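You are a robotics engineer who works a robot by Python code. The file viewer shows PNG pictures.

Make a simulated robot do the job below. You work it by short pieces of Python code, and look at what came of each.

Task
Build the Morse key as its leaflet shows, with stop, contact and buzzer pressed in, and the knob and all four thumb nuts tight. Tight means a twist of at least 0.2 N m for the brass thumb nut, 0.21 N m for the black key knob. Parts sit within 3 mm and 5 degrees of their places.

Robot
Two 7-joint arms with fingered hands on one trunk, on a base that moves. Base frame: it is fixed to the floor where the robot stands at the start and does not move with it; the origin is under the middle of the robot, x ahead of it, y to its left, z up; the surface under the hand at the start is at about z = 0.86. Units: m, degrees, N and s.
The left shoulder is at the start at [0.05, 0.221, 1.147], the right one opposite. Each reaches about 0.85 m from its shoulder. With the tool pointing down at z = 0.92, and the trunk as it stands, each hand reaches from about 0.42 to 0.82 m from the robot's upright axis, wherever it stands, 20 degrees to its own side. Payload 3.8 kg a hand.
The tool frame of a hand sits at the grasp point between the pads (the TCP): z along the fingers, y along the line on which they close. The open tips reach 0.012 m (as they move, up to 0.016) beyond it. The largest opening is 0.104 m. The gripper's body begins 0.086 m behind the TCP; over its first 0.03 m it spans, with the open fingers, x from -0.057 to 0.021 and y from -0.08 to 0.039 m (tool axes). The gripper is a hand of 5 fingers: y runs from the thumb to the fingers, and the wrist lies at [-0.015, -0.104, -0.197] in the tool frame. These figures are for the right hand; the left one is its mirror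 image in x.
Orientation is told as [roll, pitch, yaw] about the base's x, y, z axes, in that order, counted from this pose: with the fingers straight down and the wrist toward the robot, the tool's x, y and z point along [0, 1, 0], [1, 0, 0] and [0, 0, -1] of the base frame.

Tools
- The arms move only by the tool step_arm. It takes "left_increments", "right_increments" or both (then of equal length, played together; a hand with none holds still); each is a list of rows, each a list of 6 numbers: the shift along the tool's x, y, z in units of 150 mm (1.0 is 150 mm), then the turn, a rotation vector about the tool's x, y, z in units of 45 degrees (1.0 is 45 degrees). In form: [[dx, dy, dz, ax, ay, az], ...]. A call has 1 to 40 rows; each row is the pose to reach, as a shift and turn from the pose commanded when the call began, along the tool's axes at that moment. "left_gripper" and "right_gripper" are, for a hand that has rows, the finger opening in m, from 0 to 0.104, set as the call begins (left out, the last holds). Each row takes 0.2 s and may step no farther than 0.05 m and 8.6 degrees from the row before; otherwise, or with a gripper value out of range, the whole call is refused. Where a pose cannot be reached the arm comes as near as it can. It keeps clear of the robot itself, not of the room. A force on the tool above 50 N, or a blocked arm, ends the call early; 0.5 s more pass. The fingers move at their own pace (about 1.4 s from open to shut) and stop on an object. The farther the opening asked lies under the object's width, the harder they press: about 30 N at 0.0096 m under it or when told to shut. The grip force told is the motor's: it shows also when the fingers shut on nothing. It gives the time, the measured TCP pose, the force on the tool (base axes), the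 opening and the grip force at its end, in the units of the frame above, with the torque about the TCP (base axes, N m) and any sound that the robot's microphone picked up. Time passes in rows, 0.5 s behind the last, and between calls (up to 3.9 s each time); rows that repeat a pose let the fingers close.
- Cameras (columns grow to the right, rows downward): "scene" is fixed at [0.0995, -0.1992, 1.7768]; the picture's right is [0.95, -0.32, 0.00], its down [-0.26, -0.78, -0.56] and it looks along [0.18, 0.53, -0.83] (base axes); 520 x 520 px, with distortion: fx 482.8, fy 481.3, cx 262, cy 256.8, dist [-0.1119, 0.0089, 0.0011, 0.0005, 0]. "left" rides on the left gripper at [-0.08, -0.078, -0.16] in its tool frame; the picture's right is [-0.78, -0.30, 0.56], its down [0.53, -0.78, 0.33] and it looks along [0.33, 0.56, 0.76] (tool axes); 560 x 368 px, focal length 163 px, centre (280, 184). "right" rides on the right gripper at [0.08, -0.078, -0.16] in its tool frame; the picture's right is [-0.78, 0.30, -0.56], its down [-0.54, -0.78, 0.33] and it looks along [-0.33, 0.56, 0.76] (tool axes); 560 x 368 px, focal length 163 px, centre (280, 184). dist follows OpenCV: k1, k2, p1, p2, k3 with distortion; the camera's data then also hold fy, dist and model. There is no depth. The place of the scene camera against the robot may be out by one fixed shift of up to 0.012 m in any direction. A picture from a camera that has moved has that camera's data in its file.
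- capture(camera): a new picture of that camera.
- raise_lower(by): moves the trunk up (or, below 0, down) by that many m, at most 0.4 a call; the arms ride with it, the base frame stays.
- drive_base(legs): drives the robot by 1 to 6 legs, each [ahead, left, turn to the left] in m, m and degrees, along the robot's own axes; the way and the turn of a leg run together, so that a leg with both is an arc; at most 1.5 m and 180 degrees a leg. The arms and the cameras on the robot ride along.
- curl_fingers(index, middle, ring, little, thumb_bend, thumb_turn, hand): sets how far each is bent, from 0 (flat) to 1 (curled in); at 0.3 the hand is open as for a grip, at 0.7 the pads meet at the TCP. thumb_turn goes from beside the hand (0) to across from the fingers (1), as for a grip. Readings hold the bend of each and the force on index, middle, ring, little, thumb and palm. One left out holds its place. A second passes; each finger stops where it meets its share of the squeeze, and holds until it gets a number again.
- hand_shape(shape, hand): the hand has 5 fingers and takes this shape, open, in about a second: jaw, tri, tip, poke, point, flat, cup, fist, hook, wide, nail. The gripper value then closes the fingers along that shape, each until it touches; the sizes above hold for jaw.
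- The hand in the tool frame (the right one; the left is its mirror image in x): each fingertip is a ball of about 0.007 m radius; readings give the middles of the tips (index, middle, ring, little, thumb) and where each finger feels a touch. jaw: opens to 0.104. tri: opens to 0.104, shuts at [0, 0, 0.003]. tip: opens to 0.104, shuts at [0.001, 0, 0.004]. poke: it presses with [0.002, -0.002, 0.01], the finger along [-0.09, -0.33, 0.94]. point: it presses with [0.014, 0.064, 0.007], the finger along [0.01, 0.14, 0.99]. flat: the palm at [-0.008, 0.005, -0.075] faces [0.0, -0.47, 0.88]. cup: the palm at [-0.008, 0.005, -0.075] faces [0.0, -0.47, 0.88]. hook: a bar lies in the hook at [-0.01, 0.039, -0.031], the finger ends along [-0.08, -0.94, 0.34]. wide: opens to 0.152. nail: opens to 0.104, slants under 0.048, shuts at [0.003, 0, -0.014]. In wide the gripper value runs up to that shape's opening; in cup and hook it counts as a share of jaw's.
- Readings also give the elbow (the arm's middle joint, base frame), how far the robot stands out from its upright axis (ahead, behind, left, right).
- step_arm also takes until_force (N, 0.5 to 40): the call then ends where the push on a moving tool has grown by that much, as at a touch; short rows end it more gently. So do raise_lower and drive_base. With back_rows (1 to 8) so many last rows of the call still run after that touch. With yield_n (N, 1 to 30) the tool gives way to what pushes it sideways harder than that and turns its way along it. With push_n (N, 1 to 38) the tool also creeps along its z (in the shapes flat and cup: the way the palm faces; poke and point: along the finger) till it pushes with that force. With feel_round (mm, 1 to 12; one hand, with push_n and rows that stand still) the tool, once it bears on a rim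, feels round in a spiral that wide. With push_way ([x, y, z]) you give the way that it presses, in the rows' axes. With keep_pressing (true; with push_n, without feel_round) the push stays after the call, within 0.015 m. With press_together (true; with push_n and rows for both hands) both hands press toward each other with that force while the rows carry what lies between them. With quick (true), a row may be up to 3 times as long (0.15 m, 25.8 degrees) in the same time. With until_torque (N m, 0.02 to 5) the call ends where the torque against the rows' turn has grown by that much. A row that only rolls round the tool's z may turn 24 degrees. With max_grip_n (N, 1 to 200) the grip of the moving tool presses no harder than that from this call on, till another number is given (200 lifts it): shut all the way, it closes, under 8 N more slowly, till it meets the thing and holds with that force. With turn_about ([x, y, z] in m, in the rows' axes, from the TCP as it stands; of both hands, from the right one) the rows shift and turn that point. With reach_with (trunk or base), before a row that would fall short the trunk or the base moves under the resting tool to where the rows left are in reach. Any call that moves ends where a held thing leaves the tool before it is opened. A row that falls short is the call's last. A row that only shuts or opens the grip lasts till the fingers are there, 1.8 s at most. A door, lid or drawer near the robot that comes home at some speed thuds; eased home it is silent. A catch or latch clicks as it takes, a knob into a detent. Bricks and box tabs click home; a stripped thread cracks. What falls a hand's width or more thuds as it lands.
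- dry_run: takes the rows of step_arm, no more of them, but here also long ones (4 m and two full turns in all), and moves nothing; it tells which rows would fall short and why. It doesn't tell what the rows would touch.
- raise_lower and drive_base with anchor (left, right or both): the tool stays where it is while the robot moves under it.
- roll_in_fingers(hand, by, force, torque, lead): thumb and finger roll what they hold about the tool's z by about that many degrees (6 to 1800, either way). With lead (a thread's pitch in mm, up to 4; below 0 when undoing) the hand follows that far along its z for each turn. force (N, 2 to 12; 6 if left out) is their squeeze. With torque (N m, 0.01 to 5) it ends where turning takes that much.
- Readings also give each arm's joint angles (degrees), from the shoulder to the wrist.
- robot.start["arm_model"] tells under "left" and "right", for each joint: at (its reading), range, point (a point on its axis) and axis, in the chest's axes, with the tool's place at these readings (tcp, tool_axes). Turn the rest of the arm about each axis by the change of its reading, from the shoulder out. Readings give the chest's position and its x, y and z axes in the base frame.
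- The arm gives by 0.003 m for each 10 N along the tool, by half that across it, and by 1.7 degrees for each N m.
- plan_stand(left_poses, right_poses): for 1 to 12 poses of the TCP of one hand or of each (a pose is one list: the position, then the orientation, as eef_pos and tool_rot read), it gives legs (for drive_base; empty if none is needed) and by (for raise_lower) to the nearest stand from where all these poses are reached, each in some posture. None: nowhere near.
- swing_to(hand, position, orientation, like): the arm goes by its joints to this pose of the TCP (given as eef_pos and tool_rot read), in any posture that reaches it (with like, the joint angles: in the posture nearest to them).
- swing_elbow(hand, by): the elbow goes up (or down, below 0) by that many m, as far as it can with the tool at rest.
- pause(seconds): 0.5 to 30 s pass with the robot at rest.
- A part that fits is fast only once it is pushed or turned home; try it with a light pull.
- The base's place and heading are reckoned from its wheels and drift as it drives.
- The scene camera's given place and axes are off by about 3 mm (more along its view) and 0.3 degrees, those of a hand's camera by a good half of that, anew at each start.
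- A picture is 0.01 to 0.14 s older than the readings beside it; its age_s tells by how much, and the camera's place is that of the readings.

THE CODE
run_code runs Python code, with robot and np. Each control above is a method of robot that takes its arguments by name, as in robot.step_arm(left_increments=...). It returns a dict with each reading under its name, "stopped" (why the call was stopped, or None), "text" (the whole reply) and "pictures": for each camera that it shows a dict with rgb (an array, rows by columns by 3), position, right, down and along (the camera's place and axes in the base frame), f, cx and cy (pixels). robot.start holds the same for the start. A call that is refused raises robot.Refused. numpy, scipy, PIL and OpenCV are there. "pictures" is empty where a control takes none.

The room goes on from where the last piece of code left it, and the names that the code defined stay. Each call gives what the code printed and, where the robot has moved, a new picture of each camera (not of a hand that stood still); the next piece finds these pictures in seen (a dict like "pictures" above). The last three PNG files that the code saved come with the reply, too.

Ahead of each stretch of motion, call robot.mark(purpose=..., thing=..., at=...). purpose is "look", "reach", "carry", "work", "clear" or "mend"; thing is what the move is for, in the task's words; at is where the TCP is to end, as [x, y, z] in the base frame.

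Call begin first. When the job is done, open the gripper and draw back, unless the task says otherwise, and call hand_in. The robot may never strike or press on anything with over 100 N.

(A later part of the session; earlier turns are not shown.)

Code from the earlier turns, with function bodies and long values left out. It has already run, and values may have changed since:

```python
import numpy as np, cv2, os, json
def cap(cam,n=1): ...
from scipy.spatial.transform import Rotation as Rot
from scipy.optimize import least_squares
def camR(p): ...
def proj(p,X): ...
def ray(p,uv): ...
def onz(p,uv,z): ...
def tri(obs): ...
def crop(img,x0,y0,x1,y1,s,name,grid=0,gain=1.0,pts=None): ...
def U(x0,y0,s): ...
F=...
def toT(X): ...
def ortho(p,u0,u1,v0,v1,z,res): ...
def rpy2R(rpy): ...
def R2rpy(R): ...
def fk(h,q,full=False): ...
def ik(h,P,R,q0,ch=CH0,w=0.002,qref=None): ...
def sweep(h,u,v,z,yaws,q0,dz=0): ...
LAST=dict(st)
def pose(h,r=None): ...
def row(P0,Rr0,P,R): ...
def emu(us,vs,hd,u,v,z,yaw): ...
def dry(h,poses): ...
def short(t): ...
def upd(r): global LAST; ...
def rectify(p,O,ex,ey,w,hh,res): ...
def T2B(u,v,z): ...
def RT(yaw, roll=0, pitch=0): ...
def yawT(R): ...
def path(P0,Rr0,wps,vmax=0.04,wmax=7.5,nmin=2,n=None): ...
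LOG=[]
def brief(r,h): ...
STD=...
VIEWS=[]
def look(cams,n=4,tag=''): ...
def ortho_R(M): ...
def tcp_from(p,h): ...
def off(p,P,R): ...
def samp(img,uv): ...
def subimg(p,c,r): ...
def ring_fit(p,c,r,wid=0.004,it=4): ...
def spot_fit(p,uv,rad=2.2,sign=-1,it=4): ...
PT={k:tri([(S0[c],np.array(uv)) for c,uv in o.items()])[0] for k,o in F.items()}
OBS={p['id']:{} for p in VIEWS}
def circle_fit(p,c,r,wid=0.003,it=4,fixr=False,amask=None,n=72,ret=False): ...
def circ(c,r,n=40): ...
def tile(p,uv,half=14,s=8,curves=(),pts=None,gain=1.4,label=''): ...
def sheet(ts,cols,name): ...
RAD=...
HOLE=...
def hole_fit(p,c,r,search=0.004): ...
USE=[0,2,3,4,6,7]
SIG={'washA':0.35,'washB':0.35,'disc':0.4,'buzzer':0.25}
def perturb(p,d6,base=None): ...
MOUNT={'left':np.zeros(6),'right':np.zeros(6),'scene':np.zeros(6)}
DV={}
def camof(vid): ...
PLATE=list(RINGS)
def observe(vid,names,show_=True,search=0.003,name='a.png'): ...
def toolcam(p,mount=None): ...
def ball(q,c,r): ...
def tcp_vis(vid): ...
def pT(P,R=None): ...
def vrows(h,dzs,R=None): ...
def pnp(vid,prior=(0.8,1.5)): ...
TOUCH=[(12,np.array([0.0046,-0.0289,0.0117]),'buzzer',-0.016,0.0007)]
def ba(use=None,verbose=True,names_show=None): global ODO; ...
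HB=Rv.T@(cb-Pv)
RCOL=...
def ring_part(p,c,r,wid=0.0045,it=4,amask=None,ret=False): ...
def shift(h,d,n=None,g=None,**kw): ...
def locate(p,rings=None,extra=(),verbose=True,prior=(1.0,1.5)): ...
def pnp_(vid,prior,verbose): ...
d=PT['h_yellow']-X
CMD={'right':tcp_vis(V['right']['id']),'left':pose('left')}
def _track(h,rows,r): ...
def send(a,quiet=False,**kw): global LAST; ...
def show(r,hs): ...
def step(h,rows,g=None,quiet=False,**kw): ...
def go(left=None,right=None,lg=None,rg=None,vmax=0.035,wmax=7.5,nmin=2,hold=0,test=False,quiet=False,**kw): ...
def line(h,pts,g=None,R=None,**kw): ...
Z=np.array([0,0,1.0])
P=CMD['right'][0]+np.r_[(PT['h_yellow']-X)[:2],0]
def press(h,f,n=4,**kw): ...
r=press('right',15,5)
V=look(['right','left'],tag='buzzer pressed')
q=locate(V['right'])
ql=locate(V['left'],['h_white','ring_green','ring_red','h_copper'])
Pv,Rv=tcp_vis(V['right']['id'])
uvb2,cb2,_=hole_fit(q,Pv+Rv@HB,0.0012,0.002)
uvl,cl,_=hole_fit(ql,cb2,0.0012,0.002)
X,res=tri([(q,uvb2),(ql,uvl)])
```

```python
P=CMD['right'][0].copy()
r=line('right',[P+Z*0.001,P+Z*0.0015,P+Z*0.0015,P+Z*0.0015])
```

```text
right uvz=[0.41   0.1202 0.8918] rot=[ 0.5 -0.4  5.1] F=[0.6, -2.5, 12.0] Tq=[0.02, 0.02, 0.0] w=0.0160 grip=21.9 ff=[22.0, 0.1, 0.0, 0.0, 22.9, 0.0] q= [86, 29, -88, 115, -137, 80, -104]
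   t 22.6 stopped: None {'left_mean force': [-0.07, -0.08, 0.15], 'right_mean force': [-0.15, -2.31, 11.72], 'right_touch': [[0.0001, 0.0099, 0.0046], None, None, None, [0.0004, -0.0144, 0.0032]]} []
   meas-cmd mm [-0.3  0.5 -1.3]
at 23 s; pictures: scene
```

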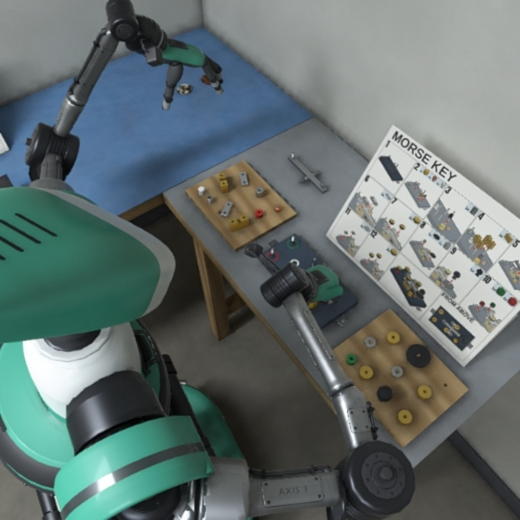

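```python
KZ=3100.
def resync(h):
    f=LAST.get(h+'_mean force',LAST[h+'_wrist_force'])[2]; P,R=CMD[h]; CMD[h]=(np.r_[P[:2],pose(h)[0][2]-f/KZ],R)
def press(h,f,n=4,**kw):
    r=step(h,[[0]*6]*n,push_n=f,**kw)
    P,R=CMD[h]; CMD[h]=(np.r_[P[:2],pose(h)[0][2]-r[h+'_wrist_force'][2]/KZ],R)
    return r
resync('right')
P=CMD['right'][0].copy()
r=line('right',[P+Z*0.003,P+Z*0.0052,P+Z*0.0052,P+Z*0.0052])
```

```text
right uvz=[0.4105 0.1195 0.8925] rot=[ 0.4 -0.1  5.1] F=[2.0, -1.4, 2.8] Tq=[0.05, -0.04, 0.01] w=0.0159 grip=22.0 ff=[21.7, 0.0, 0.0, 0.0, 21.4, 0.0] q= [86, 29, -88, 115, -137, 80, -104]
   t 23.5 stopped: None {'left_mean force': [-0.15, -0.25, -0.27], 'right_mean force': [0.73, -1.7, 2.74], 'right_touch': [[0.0001, 0.0094, 0.0051], None, None, None, [0.0002, -0.0142, 0.003]]} []
   meas-cmd mm [ 0.2 -0.3 -0.7]
at 24 s; pictures: scene
```

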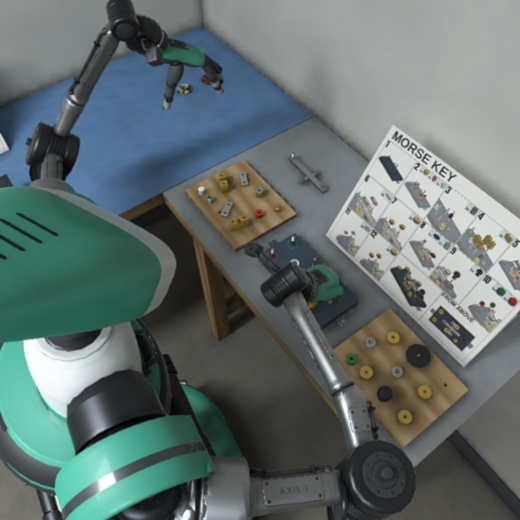

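```python
KZ=2100.
resync('right')
P=CMD['right'][0].copy()
r=line('right',[P+Z*0.0035]*3)
```

```text
right uvz=[0.4103 0.1194 0.893 ] rot=[0.4 0.  5.1] F=[2.0, -0.9, -3.7] Tq=[0.0, -0.05, 0.01] w=0.0155 grip=22.1 ff=[21.2, 0.1, 0.0, 0.0, 19.9, 0.0] q= [86, 29, -88, 115, -137, 80, -104]
   t 24.2 stopped: None {'left_mean force': [0.04, 0.14, 0.14], 'right_mean force': [1.96, -1.03, -2.67], 'right_touch': [[-0.0004, 0.0104, 0.0034], None, None, None, [-0.0004, -0.0139, 0.0029]]} []
   meas-cmd mm [ 0.1 -0.3 -1.7]
at 24 s; pictures: scene
```

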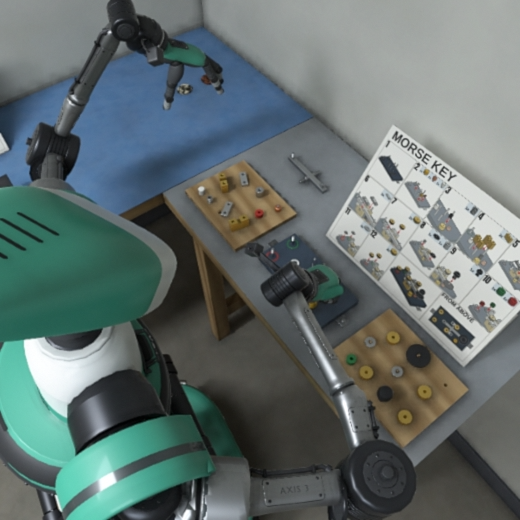

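```python
PARK=(T2B(0.45,-0.085,0.96),RT(22))
robot.mark(purpose='clear',thing='buzzer',at=PARK[0].tolist())
P=CMD['right'][0].copy()
r=line('right',[P-Z*0.0015],g=0.036)
P,R=CMD['right']
wp=[(P+Z*0.07,R),(T2B(0.43,0.02,0.975),RT(14)),PARK]
go(right=wp,test=True)
r=go(right=wp,hold=1)
V=look(['right','left','scene'],tag='park1')
q=locate(V['right'])
crop(V['right']['rgb'],60,10,260,170,6,'a.png',10,1.5)
crop(V['scene']['rgb'],80,0,240,130,7,'b.png',10,1.3)
```

```text
right uvz=[0.4105 0.1198 0.8929] rot=[0.3 0.1 5.2] F=[0.4, -0.5, 0.2] Tq=[0.01, -0.01, -0.02] w=0.0196 grip=0.0 ff=[0.5, 0.1, 0.1, 0.0, 0.8, 0.0] q= [86, 29, -88, 115, -137, 80, -104]
   t 24.9 stopped: None {'right_touch': [[-0.0004, 0.0097, 0.0039], None, None, None, [-0.0001, -0.0139, 0.0031]]} []
   meas-cmd mm [ 0.3  0.  -0.3]
10 rows: ['every row is in reach']
right uvz=[ 0.4484 -0.0841  0.9577] rot=[ 0.2  0.2 21.7] F=[0.9, 1.1, -0.1] Tq=[-0.01, 0.01, 0.02] w=0.0356 grip=0.1 ff=[0.0, 0.0, 0.0, 0.1, 0.0, 0.0] q= [88, 61, -77, 112, -106, 61, -157]
   t 27.7 stopped: None {} []
   meas-cmd mm [-1.6  0.9 -2.3]
pnp 23 right [-0.2  0.2  1.6  0.  -0.7  1.3] {'h_copper': 0.21, 'h_white': 0.02, 'ring_green': 0.04, 'ring_red': 0.06}
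at 28 s; pictures: scene, right, a.png, b.png
```

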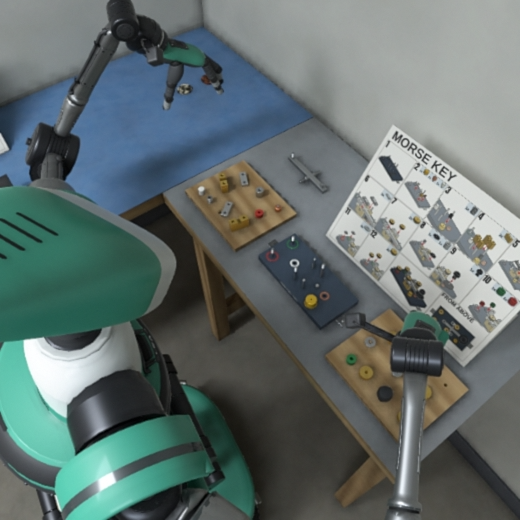

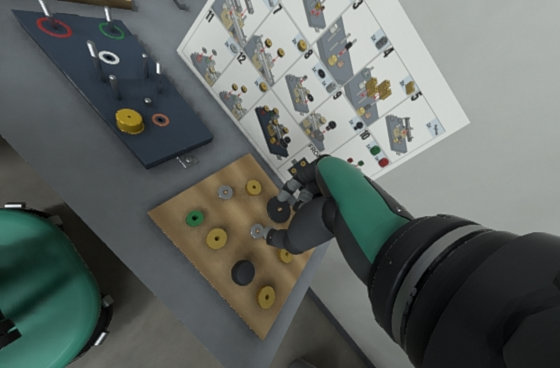

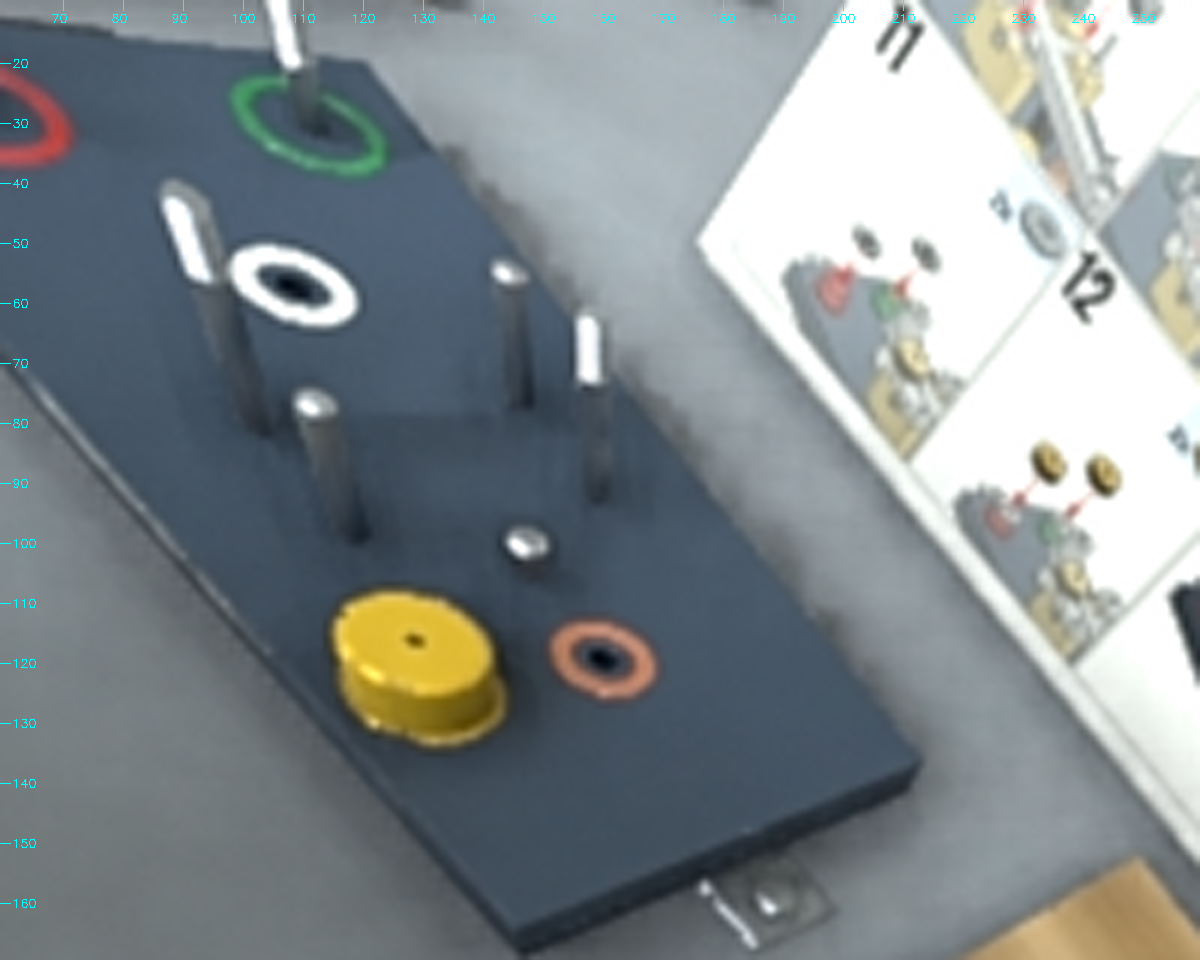

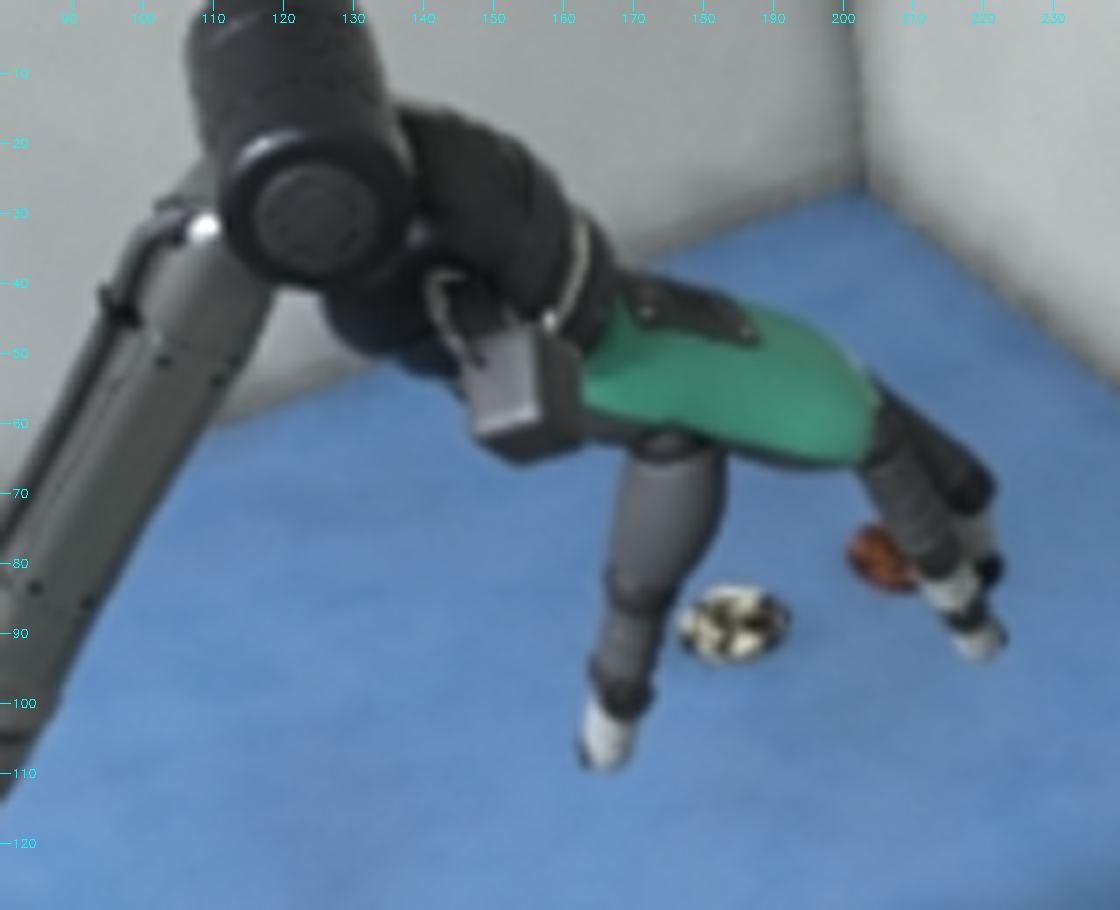

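```python
PT['buzzP']=PT['h_yellow']+[0,0,0.0155]; HOLE['buzzP']=0.0012
for v in (23,):
    locate(VIEWS[v],extra=['buzzP','nutA','nutB','nutD','washA','green'])
for v in (14,17,23):
    if v not in USE: USE.append(v)
for v in (14,17):
    locate(VIEWS[v],extra=['red'],verbose=False)
locate(VIEWS[16],['h_white','ring_green','ring_red','h_copper'],extra=['red','weight','blkA1','blkA2','capA1','capA2','capB1','capB2']); USE.append(16)
ba()
for k in ['contact','stop','spring','pin_spring','postFL','postNR','lever_pinR','knob']:
    X,res=tri([(camof({'scene':2,'left':3,'right':4}[c]),np.array(uv)) for c,uv in F[k].items()]); PT[k]=X; print(k,pT(X),np.round(res,1).tolist())
ts=[]
for k in ['contact','stop','spring']:
    for v in (2,3,16,7,0,14):
        q=camof(v); uv=proj(q,PT[k])[0]
        if 0<uv[0]<560 and 0<uv[1]<368: ts.append(tile(q,uv,12,9,pts=[uv],label='%s %d'%(k,v)))
sheet(ts,6,'a.png')
```

```text
pnp 23 right [ 0.   0.2  1.9  0.8 -1.1  0.6] {'h_copper': 0.13, 'h_white': 0.02, 'ring_green': 0.08, 'ring_red': 0.08, 'buzzP': 0.22, 'nutA': 0.25, 'nutB': 0.12, 'nutD': 0.06, 'washA': 0.12, 'green': 0.41}
pnp 16 left [ 0.9  1.5 -0.3  2.1  0.9 -0.2] {'h_white': 0.1, 'ring_green': 0.06, 'h_copper': 0.04, 'red': 0.13, 'weight': 0.13, 'blkA1': 0.12, 'blkA2': 0.08, 'capA1': 0.14, 'capA2': 0.27, 'capB1': 0.24, 'capB2': 0.14}
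cost 67.8 n 250 extra [[0.1]]
{'left': [2.5, -0.1, 0.2, 0.5, 0.9, 1.1], 'right': [0.9, 0.2, -7.0, -1.9, -2.4, -2.5], 'scene': [-4.8, -5.4, 0.7, -1.8, 0.9, -3.4]} [ 2.3 -2.8  1.2]
16 left rms 0.07 [ 1.   1.1 -0.2  2.   1.   0.2] []
blkA1 [0.3896 0.3821 0.9021]; blkA2 [0.4171 0.3768 0.9022]; blkB1 [0.4393 0.4961 0.9004]; blkB2 [0.4501 0.5227 0.8993]; buzzer [ 0.5089 -0.1793  0.8903]; capA1 [0.3972 0.4297 0.8818]; capA2 [0.4196 0.4466 0.8817]; capB1 [0.4921 0.4835 0.882 ]; capB2 [0.5045 0.5091 0.8813]; disc [ 0.5036 -0.1041  0.8868]; green [ 0.3918 -0.0284  0.8861]; h_copper [0.4441 0.115  0.8787]; h_white [0.4443 0.2192 0.8786]; h_yellow [0.409  0.1191 0.8786]; nutA [ 0.4904 -0.0453  0.8885]; nutB [ 0.3956 -0.0674  0.8884]; nutC [ 0.4593 -0.1641  0.8885]; nutD [ 0.3946 -0.1758  0.8885]; red [0.4625 0.3796 0.8863]; ring_green [0.4733 0.2632 0.8787]; ring_red [0.4153 0.2633 0.8786]; washA [ 0.4471 -0.0239  0.885 ]; washB [ 0.4469 -0.102   0.8845]; weight [0.5009 0.4313 0.894 ]; 
contact [0.509, 0.3663, 0.8894] [[0.1, 0.0], [0.0, 0.1]]
stop [0.3889, 0.5211, 0.891] [[-0.0, -0.0], [0.0, -0.0]]
spring [0.3902, 0.4876, 0.8882] [[0.1, 0.1], [-0.1, 0.2]]
pin_spring [0.4436, 0.1414, 0.8876] [[-0.1, -0.0], [-0.2, -0.2], [0.0, 0.1]]
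postFL [0.47, 0.1849, 0.9139] [[-0.0, -0.0], [0.2, 0.1], [0.2, -0.2]]
postNR [0.4178, 0.1575, 0.9132] [[-0.0, 0.2], [-0.0, -0.1], [-0.4, -0.1]]
lever_pinR [0.6403, 0.3571, 0.8845] [[-0.2, 0.1], [-0.1, -0.2]]
knob [0.3907, -0.1213, 0.9005] [[0.0, 0.0], [-0.0, 0.0]]
at 28 s; pictures: a.png
```

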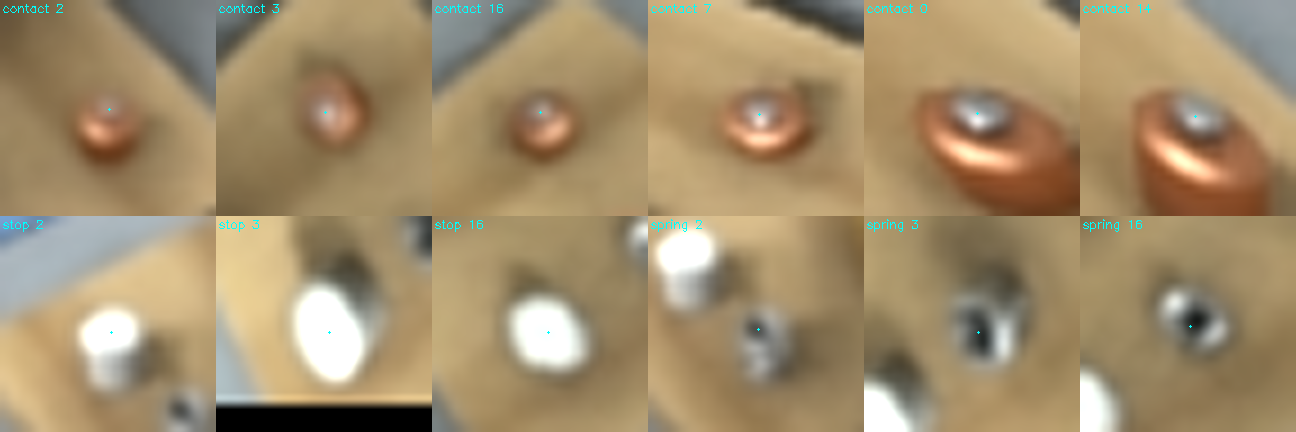

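```python
def shape(h,s):
    r=robot.hand_shape(shape=s,hand=h)
    global LAST
    LAST={k:v for k,v in r.items() if k!='pictures'}; LOG.append(r['text']); show(r,[h]); return r
robot.mark(purpose='reach',thing='stop',at=(PT['stop']-Z*0.002).tolist())
r=shape('left','tip')
CMD['left']=pose('left')
wp=[(np.r_[PT['stop'][:2],0.99],RT(-10)),(np.r_[PT['stop'][:2],0.935],RT(-10))]
go(left=wp,test=True)
r=go(left=wp,lg=0.03,hold=1)
V=look(['left','scene'],tag='above stop')
q=camof(V['left']['id'])
crop(V['left']['rgb'],230,40,560,300,3.8,'a.png',10,1.4,pts=proj(q,[PT[k] for k in ['stop','spring','blkB1','blkB2','capA1','capA2','blkA1','blkA2','red','weight','contact','capB1','capB2']]))
print(r['left_fingertips'])
```

```text
left uvz=[0.4081 0.538  1.1491] rot=[ 0.  -0.1 -7.9] F=[0.4, 0.3, -0.4] Tq=[0.0, -0.03, 0.02] w=0.1029 grip=0.0 ff=[0.1, 0.1, 0.0, 0.0, 0.0, 0.0] q= [29, 73, 28, 112, 78, -106, 14]
   t 28.6 stopped: None {} []
9 rows: ['every row is in reach']
left uvz=[0.3868 0.521  0.9344] rot=[-0.  -0.1 -9.9] F=[0.3, -0.1, -0.1] Tq=[-0.02, 0.02, -0.03] w=0.0301 grip=0.2 ff=[0.1, 0.1, 0.0, 0.1, 0.1, 0.0] q= [-9, 42, 42, 129, 57, -91, 0]
   t 30.8 stopped: None {} []
   meas-cmd mm [-2.1 -0.1 -0.6]
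[[0.0001, 0.0214, 0.0031], [0.0091, -0.004, -0.047], [0.0254, -0.0069, -0.0546], [0.0372, -0.0084, -0.0625], [0.0, -0.0228, 0.0037]]
at 31 s; pictures: scene, left, a.png
```

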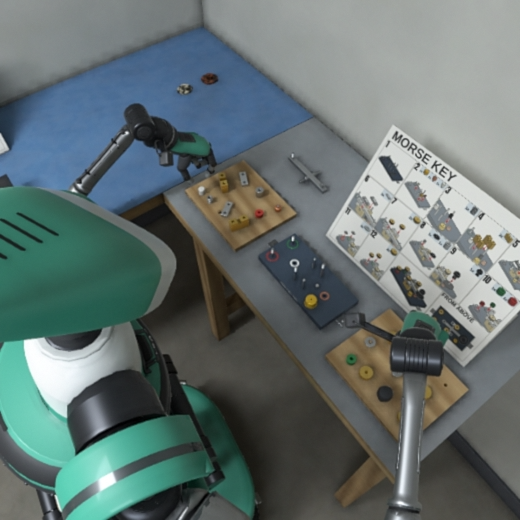

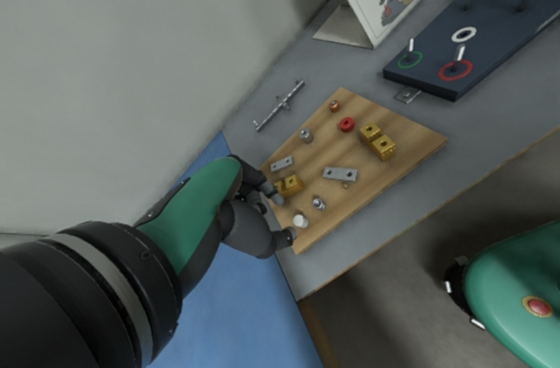

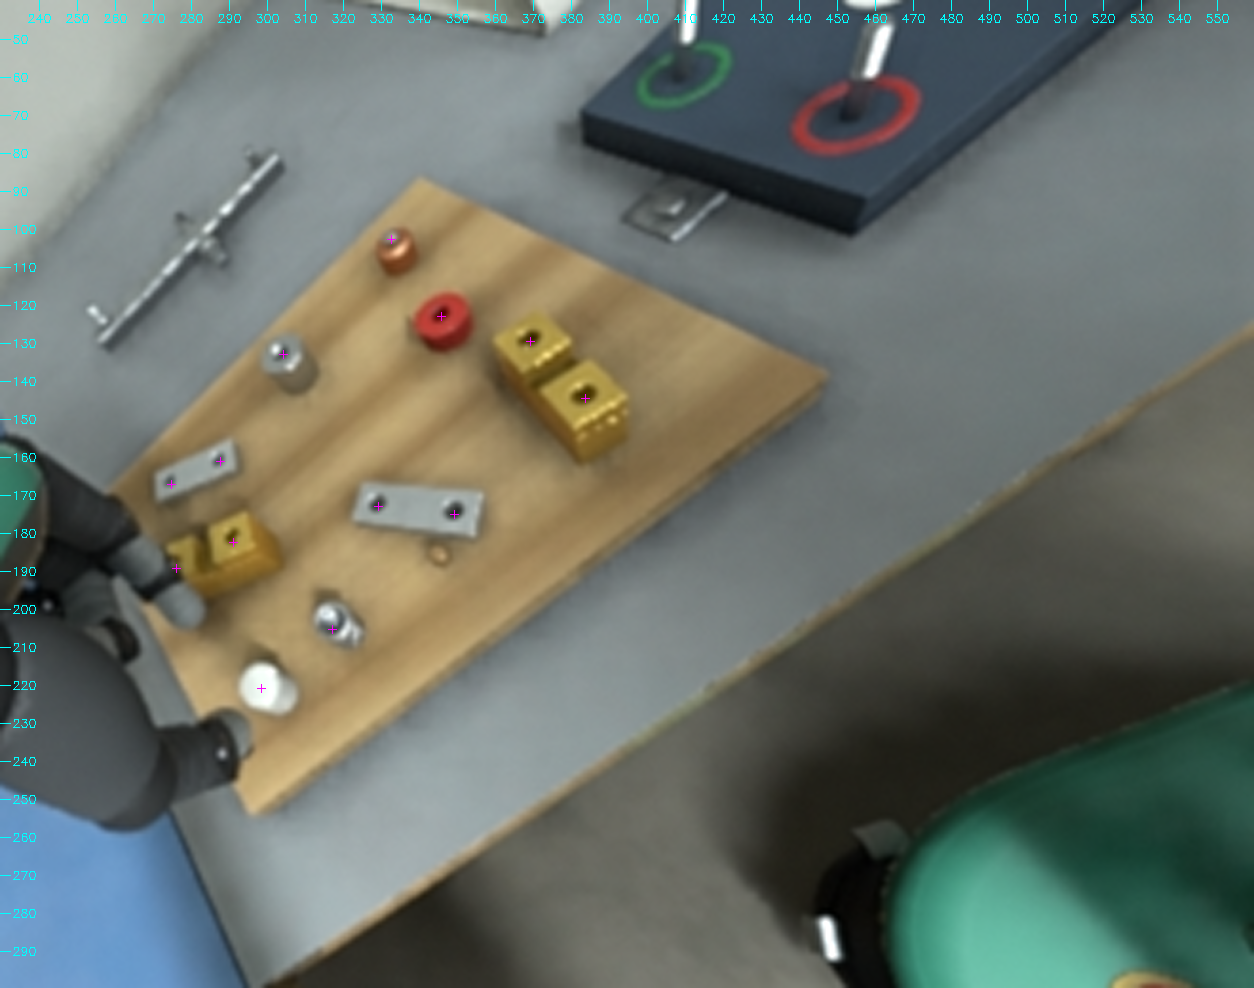

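```python
print('elbow',pT(np.array(LAST['left_elbow'])),LAST['chest position'])
def chest(): return np.array(LAST['chest position']),np.array(LAST['chest axes']).T
ch=chest(); pts=fk('left',LAST['left_joint angles'],True)[2]; print(np.round(toT(ch[0]+pts@ch[1].T),3))
LT=['red','weight','blkA1','blkA2','capA1','capA2','capB1','capB2','blkB1']
vid=V['left']['id']; locate(V['left'],['h_white','ring_green','ring_red'],extra=LT)
RAD['stop']=0.0075
ts=[]
for v in (2,3,16,vid):
    q=camof(v); uv,c,rr,e=circle_fit(q,PT['stop'],RAD['stop'],0.002,it=5); OBS[v]['stop']=uv; print(v,pT(c),rr)
    ts.append(tile(q,uv,12,12,[proj(q,circ(c,rr))],gain=1.0))
SIG['stop']=0.25
USE.append(vid); ba(names_show=['stop','red','weight','capA1','capA2','blkA1','blkA2','h_white'])
q=camof(vid); s=PT['stop']
for hh in (0.014,0.016,0.018): ts.append(tile(q,proj(q,s)[0],12,12,[proj(q,circ(s,0.0075)),proj(q,circ(s-Z*hh,0.0075))],gain=1.1,label=str(hh)))
tq=toolcam(V['left'])
for t in V['left']['tips'][[0,4]]: ts.append(tile(tq,proj(tq,t)[0],12,12,[ball(tq,t,0.007)],gain=1.6))
sheet(ts,4,'a.png')
```

```text
elbow [0.0189, 0.5768, 0.9449] [-0.0863, 0.1324, 1.1521]
[[0.018 0.297 1.147]
 [0.027 0.366 1.147]
 [0.016 0.426 1.084]
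 [0.018 0.578 0.944]
 [0.113 0.586 0.996]
 [0.287 0.553 1.132]
 [0.32  0.547 1.088]]
pnp 26 left [ 0.4  1.2  0.3  1.2 -0.3 -0.7] {'h_white': 0.06, 'ring_green': 0.13, 'ring_red': 0.08, 'red': 0.12, 'weight': 0.31, 'blkA1': 0.07, 'blkA2': 0.12, 'capA1': 0.12, 'capA2': 0.12, 'capB1': 0.27, 'capB2': 0.34, 'blkB1': 0.92}
2 [0.3882, 0.521, 0.891] 0.007985256590680232
3 [0.389, 0.5214, 0.891] 0.007850545556920177
16 [0.3894, 0.5218, 0.891] 0.008072366961807432
26 [0.3893, 0.5213, 0.891] 0.007975145714612409
cost 80.2 n 285 extra [[0.2]]
{'left': [2.3, -0.2, 0.4, 0.4, 1.5, 1.3], 'right': [0.8, 0.4, -7.2, -1.6, -2.4, -2.5], 'scene': [-4.1, -5.7, 0.6, -2.0, 0.3, -2.7]} [ 2.2 -3.   1.5]
26 left rms 0.10 [ 0.6  1.2  0.1  1.1 -0.2 -0.5] []
stop [0.3889 0.5212 0.8914]; red [0.4623 0.3796 0.8864]; weight [0.5007 0.4314 0.8937]; capA1 [0.397  0.4296 0.8823]; capA2 [0.4193 0.4464 0.8821]; blkA1 [0.3894 0.3822 0.9023]; blkA2 [0.4169 0.3767 0.9025]; h_white [0.4441 0.2193 0.8787];
at 31 s; pictures: a.png
```

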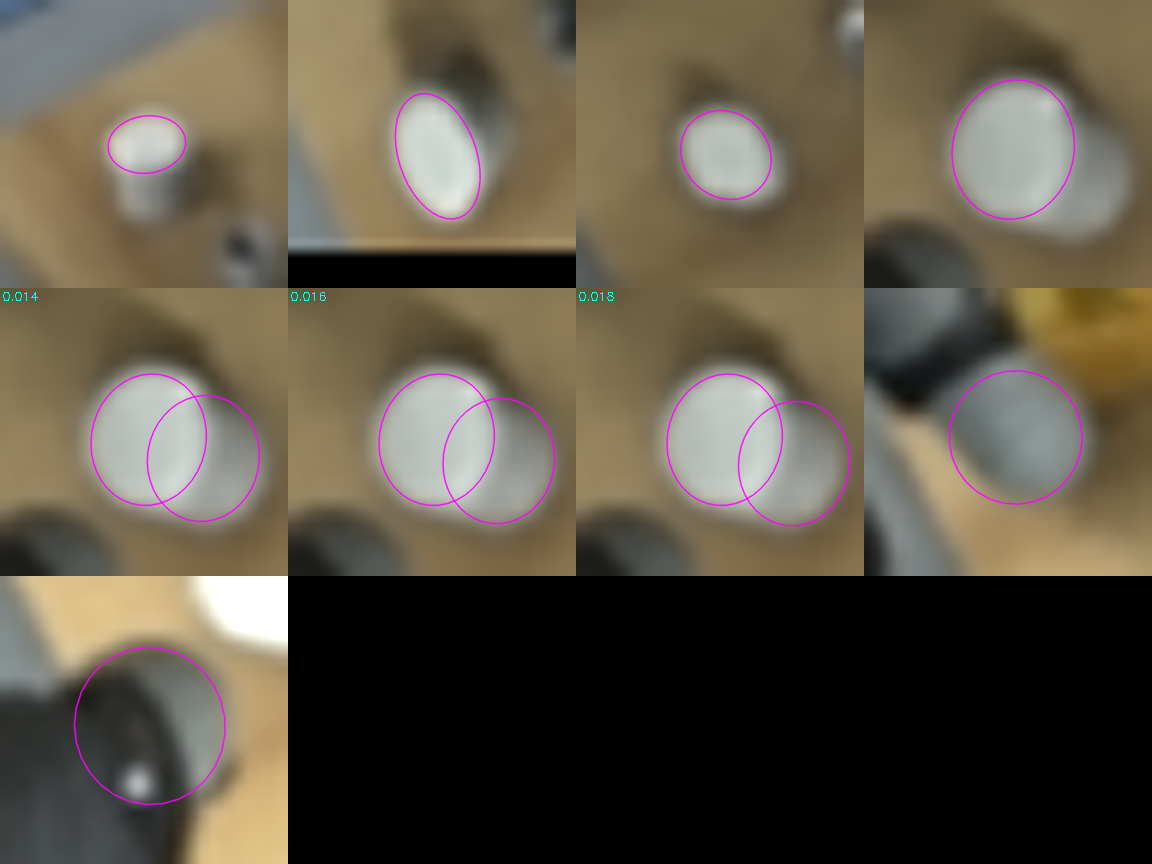

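```python
def other(fn,hs,**kw):
    r=fn(**kw)
    global LAST
    LAST={k:v for k,v in r.items() if k!='pictures'}; LOG.append(r['text']); show(r,hs)
    for h in hs: print('   elbow',h,pT(np.array(r[h+'_elbow'])),'meas-cmd',np.round((toT(pose(h)[0])-toT(CMD[h][0]))[0]*1000,1))
    return r
r=other(robot.raise_lower,['left','right'],by=0.08,anchor='both')
print(r['chest position'],r['chest axes'],r['robot x, y, heading'])
```

```text
left uvz=[0.3878 0.5212 0.9331] rot=[ 0.   0.  -9.9] F=[-0.2, 0.4, 0.0] Tq=[0.0, 0.0, 0.0] w=0.0307 grip=0.1 ff=[0.1, 0.1, 0.0, 0.0, 0.0, 0.0] q= [-15, 36, 32, 122, 49, -79, -4]
right uvz=[ 0.4489 -0.0843  0.9572] rot=[ 0.2  0.2 22. ] F=[0.2, 0.2, -0.4] Tq=[0.0, 0.03, 0.0] w=0.0356 grip=0.0 ff=[0.1, 0.0, 0.0, 0.0, 0.1, 0.1] q= [79, 58, -84, 105, -113, 51, -157]
   t 32.6 stopped: None {} []
   elbow left [-0.0171, 0.5593, 1.0091] meas-cmd [-1.   0.1 -1.9]
   elbow right [0.0873, -0.32, 1.1863] meas-cmd [-1.1  0.7 -2.8]
[-0.1088, 0.1281, 1.2322] [[0.9832, 0.1706, -0.0642], [-0.1709, 0.9853, -0.0001], [0.0632, 0.011, 0.9979]] [-0.0988, 0.1279, 9.9]
at 33 s; pictures: scene
```

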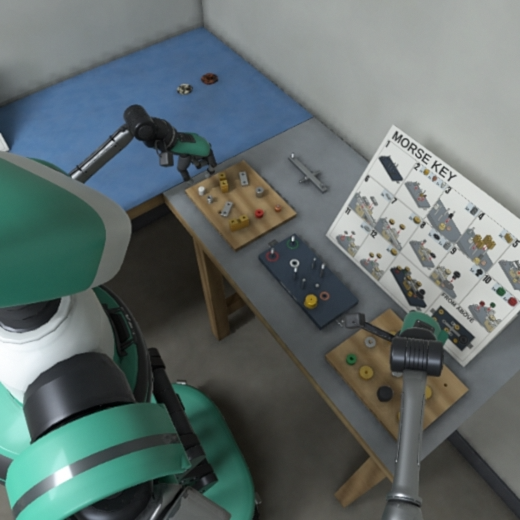

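```python
CMD['left']=(pose('left')[0],RT(-10)); CMD['right']=(pose('right')[0],RT(22))
s=PT['stop']; 
r=go(left=[(np.r_[s[:2],0.895],RT(-10))],vmax=0.02,lg=0.028)
P=CMD['left'][0]
r=line('left',[P-Z*0.002*i for i in range(1,8)],until_force=2.0)
print('elbow',pT(np.array(LAST['left_elbow'])),r['left_fingertips'])
V=look(['left'],tag='touch tray stop'); vid=V['left']['id']
q=locate(V['left'],['ring_green','ring_red'],extra=['red','weight','blkA1','blkA2','capA1','capA2','capB1','capB2','stop'])
Pv,Rv=tcp_vis(vid); print(pT(Pv,Rv),np.round(Rv.T@(PT['stop']-Pv),4))
crop(V['left']['rgb'],255,175,345,250,11,'a.png',10,1.2)
```

```text
left uvz=[0.3885 0.5195 0.8956] rot=[-0.  -0.1 -9.9] F=[-0.3, -0.1, -0.1] Tq=[-0.04, 0.0, 0.01] w=0.0296 grip=0.2 ff=[0.1, 0.0, 0.0, 0.0, 0.1, 0.0] q= [-17, 34, 29, 120, 46, -74, -6]
   t 34.1 stopped: None {} []
   meas-cmd mm [-0.4 -1.8  0.6]
left uvz=[0.3877 0.519  0.8871] rot=[ -0.   -0.2 -10. ] F=[-0.7, -0.8, 1.8] Tq=[-0.01, -0.09, -0.04] w=0.0263 grip=0.0 ff=[1.9, 0.0, 0.0, 0.0, 0.0, 0.0] q= [-17, 33, 29, 119, 46, -72, -7]
   t 36.1 stopped: stopped in row 7 (left hand): the force on the tool changed by as much as was asked; the commanded pose now lies on the row's line, as far along as the tool got {'left_touch': [[-0.0028, 0.0218, 0.0123], None, None, None, None]} []
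   meas-cmd mm [-1.2 -2.3  0. ]
elbow [-0.0316, 0.546, 0.999] [[-0.0003, 0.0202, 0.0035], [0.0091, -0.004, -0.047], [0.0254, -0.0069, -0.0546], [0.0353, -0.008, -0.0609], [-0.0002, -0.0213, 0.0028]]
pnp 28 left [-0.   1.2 -0.1  0.6 -0.1  1.2] {'ring_green': 0.01, 'ring_red': 0.04, 'red': 0.22, 'weight': 0.15, 'blkA1': 0.02, 'blkA2': 0.22, 'capA1': 0.07, 'capA2': 0.09, 'capB1': 0.12, 'capB2': 0.09, 'stop': 0.74}
([0.3882, 0.52, 0.8878], [0.05, -0.18, -9.92]) [ 0.0013  0.0005 -0.0036]
at 36 s; pictures: scene, left, a.png
```

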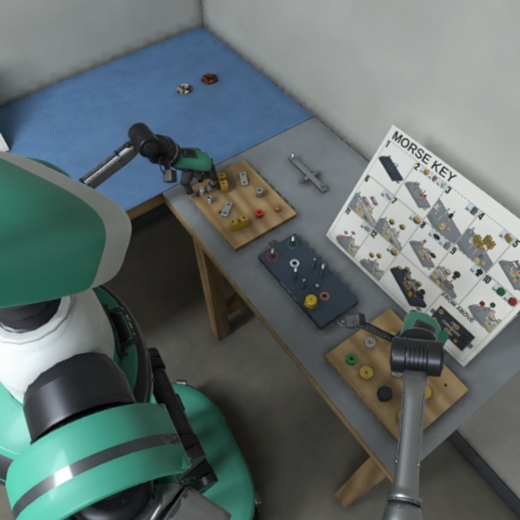

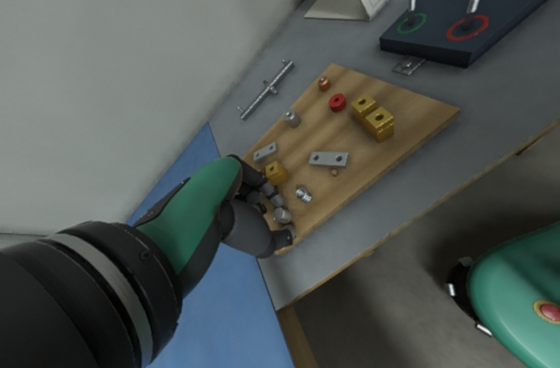

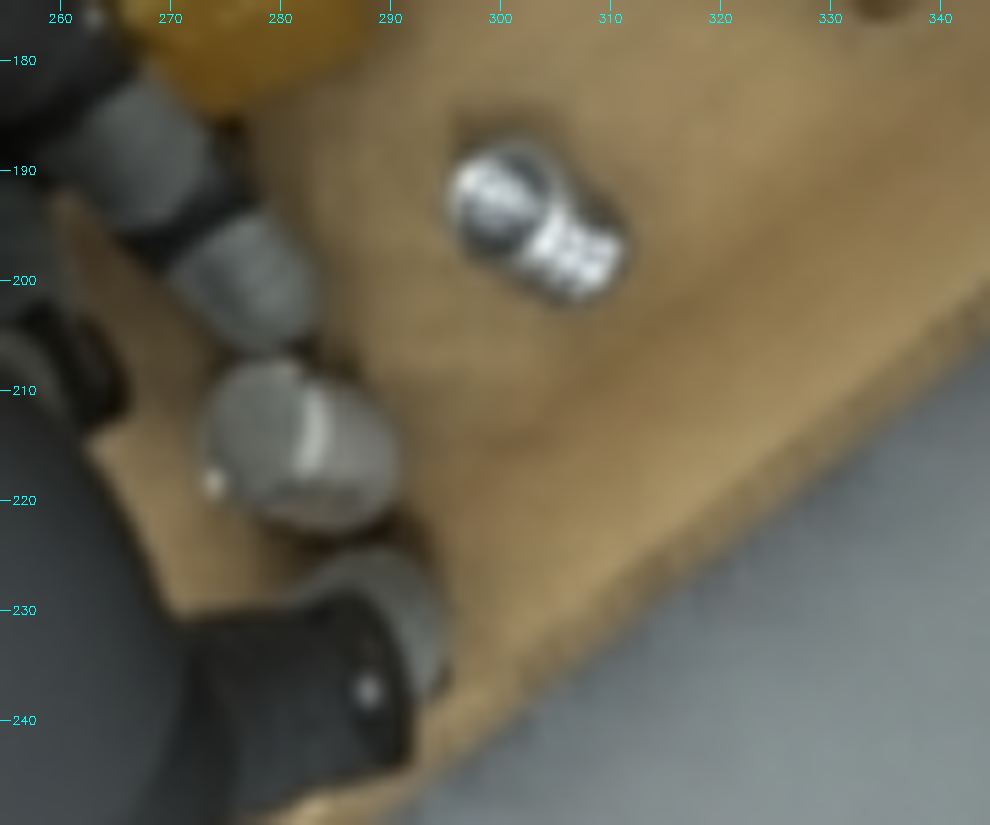

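```python
OBS[28].pop('stop'); TOUCH.append((28,np.array([-0.0028,0.0218,0.0123]),'stop',-0.016,0.0008)); USE.append(28)
ba(names_show=['stop','h_white'])
Pv,Rv=tcp_vis(28); d=PT['stop']-Pv; print(np.round(Rv.T@d,4))
CMD['left']=(Pv,CMD['left'][1])
r=line('left',[np.r_[PT['stop'][:2],Pv[2]+0.003]]*2)
r=step('left',[[0]*6],g=0.0,max_grip_n=20)
print(r['left_fingertips'])
V=look(['left'],tag='grip stop'); vid=V['left']['id']
q=locate(V['left'],['ring_green','ring_red'],extra=['red','weight','blkA1','blkA2','capA1','capA2','capB1','capB2'])
Pv,Rv=tcp_vis(vid); print(pT(Pv,Rv),np.round(Rv.T@(PT['stop']-Pv),4))
s=PT['stop']
sheet([tile(camof(28),(281,214),18,12,[proj(camof(28),circ(s,0.008)),proj(camof(28),circ(s-Z*0.016,0.008))],gain=1.4),tile(q,(281,214),18,12,[proj(q,circ(s,0.008)),proj(q,circ(s-Z*0.016,0.008))],gain=1.4),tile(q,(281,214),18,12,gain=1.4)],3,'a.png')
```

```text
cost 85.7 n 312 extra [[0.1], [0.1]]
{'left': [2.3, 0.1, 0.2, 0.5, 1.1, 1.2], 'right': [0.9, 0.5, -7.2, -1.7, -2.3, -2.6], 'scene': [-4.3, -5.7, 0.5, -2.0, 0.3, -2.9]} [ 2.3 -3.2  1.5]
28 left rms 0.08 [ 0.2  1.1 -0.1  0.6  0.2  1.1] []
stop [0.3888 0.5212 0.8914]; h_white [0.444  0.2191 0.8787]; 
[ 0.0015  0.0003 -0.0037]
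left uvz=[0.3875 0.5219 0.8884] rot=[ 0.   0.  -9.9] F=[0.5, -0.2, -0.4] Tq=[-0.02, -0.01, -0.01] w=0.0274 grip=0.0 ff=[0.1, 0.2, 0.0, 0.0, 0.0, 0.0] q= [-17, 34, 29, 119, 46, -72, -7]
   t 36.7 stopped: None {} []
   meas-cmd mm [-1.3  0.7 -2.3]
left uvz=[0.3894 0.5212 0.8879] rot=[-0.  -0.1 -9.9] F=[1.2, -0.3, -0.7] Tq=[-0.01, -0.05, -0.02] w=0.0072 grip=19.7 ff=[20.7, 0.0, 0.1, 0.0, 19.4, 0.1] q= [-17, 34, 29, 119, 46, -72, -7]
   t 38.2 stopped: None {'left_mean force': [0.59, 0.12, 0.2], 'left_touch': [[-0.0011, 0.0073, 0.0036], None, None, None, [-0.0001, -0.0083, 0.0031]], 'right_mean force': [-0.03, -0.15, 0.2]} []
   meas-cmd mm [ 0.6  0.  -2.8]
[[-0.0016, 0.0112, 0.0035], [0.0091, -0.0035, -0.0532], [0.0252, -0.0064, -0.0594], [0.0361, -0.0062, -0.0665], [-0.0001, -0.0131, 0.0031]]
pnp 29 left [-0.1  0.8 -0.3  0.9  0.3  0.6] {'ring_green': 0.08, 'ring_red': 0.07, 'red': 0.18, 'weight': 0.09, 'blkA1': 0.04, 'blkA2': 0.21, 'capA1': 0.22, 'capA2': 0.08, 'capB1': 0.03, 'capB2': 0.1}
([0.3897, 0.5214, 0.8897], [0.03, -0.07, -9.88]) [-0.0004 -0.0009 -0.0018]
at 38 s; pictures: scene, left, a.png
```

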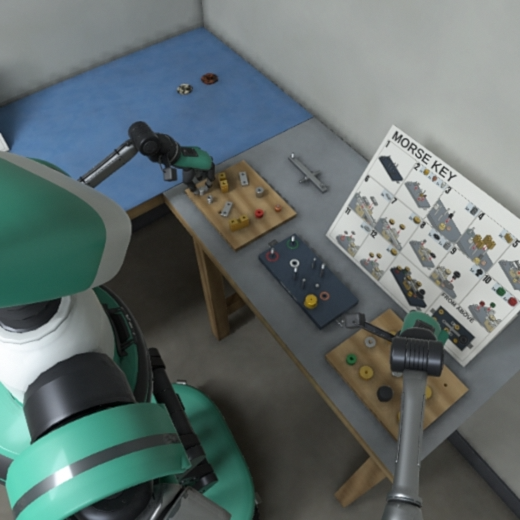

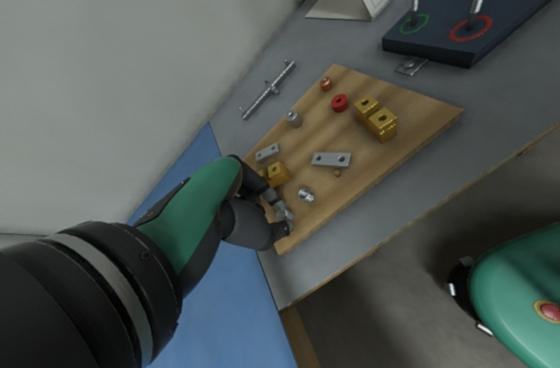

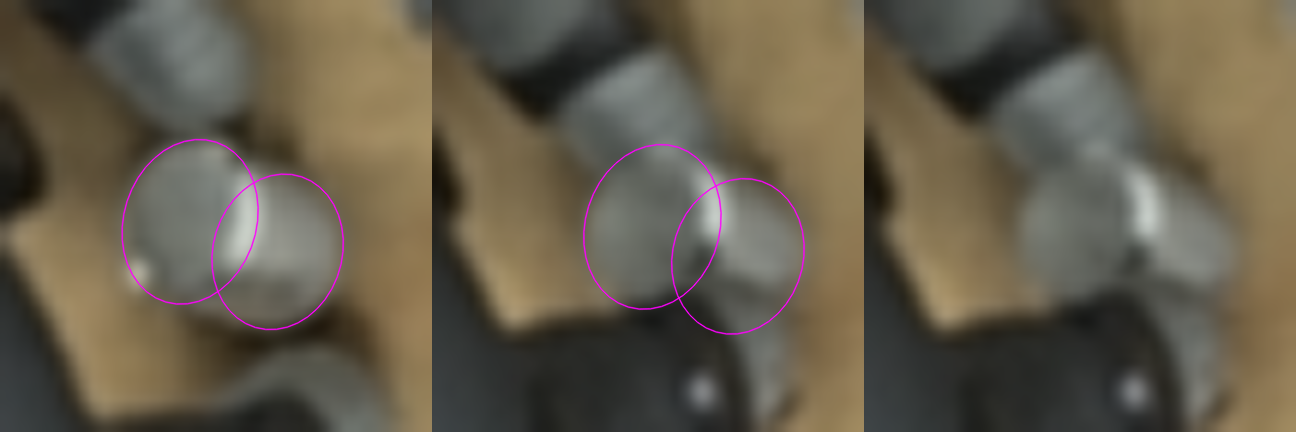

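```python
HS=Rv.T@(PT['stop']-Pv); GV=vid
CMD['left']=(np.r_[Pv[:2],CMD['left'][0][2]-0.0005],CMD['left'][1])
Rg=CMD['left'][1]; end=PT['h_white']+Z*0.016-Rv@HS
robot.mark(purpose='carry',thing='stop',at=end.tolist())
P0=CMD['left'][0]
r=line('left',[P0+Z*0.004,P0+Z*0.011,P0+Z*0.02],quiet=True)
P0=CMD['left'][0]; hov=end+Z*0.0125
wp=[(P0+Z*0.06,Rg),(hov+Z*0.065,Rg),(hov+Z*0.02,Rg),(hov,Rg)]
go(left=wp,test=True)
r=go(left=wp,hold=2,vmax=0.03)
print('elbow',pT(np.array(LAST['left_elbow'])))
V=look(['left','right'],tag='stop over hole')
ql=locate(V['left'],extra=['buzzP']); qr=locate(V['right'],extra=['buzzP','nutA','nutB','nutD','washA'])
Pv,Rv=tcp_vis(V['left']['id']); s=Pv+Rv@HS; print(pT(Pv,Rv),pT(s),pT(PT['h_white']))
def cyl(q,s,r,h): return [proj(q,circ(s,r)),proj(q,circ(s-Z*h,r))]
sheet([tile(ql,(283,214),20,11,cyl(ql,s,0.008,0.016),gain=1.4),tile(qr,proj(qr,s-Z*0.012)[0],24,9,cyl(qr,s,0.008,0.016),gain=1.4),tile(ql,(283,214),20,11,gain=1.4),tile(qr,proj(qr,s-Z*0.012)[0],24,9,gain=1.4)],2,'a.png')
```

```text
14 rows: ['every row is in reach']
left uvz=[0.4435 0.2217 0.9017] rot=[-0.  -0.1 -9.9] F=[-0.3, 0.0, -0.6] Tq=[-0.01, 0.0, -0.03] w=0.0066 grip=20.0 ff=[20.0, 0.0, 0.0, 0.0, 20.0, 0.0] q= [21, 25, -28, 116, 12, -85, 33]
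   t 43.1 stopped: None {'left_mean force': [0.22, -0.1, -0.04], 'left_touch': [[-0.0004, 0.0075, 0.004], None, None, None, [-0.001, -0.007, 0.0035]], 'right_mean force': [0.06, 0.12, 0.1]} []
   meas-cmd mm [-1.5  2.3 -3.7]
elbow [0.1211, 0.464, 0.9785]
pnp 30 left [ 1.   0.6  0.1  0.9  0.8 -1.6] {'h_copper': 0.58, 'h_white': 0.07, 'ring_red': 0.03, 'buzzP': 1.48}
pnp 31 right [ 0.5  0.7  0.3  0.  -1.9 -1.6] {'h_copper': 0.14, 'h_white': 0.07, 'ring_green': 0.24, 'ring_red': 0.24, 'buzzP': 1.16, 'nutA': 0.12, 'nutB': 0.05, 'nutD': 0.11, 'washA': 0.09}
([0.4456, 0.2201, 0.9029], [0.04, -0.05, -9.89]) [0.4447, 0.2198, 0.9047] [0.444, 0.2191, 0.8787]
at 43 s; pictures: scene, left, a.png
```

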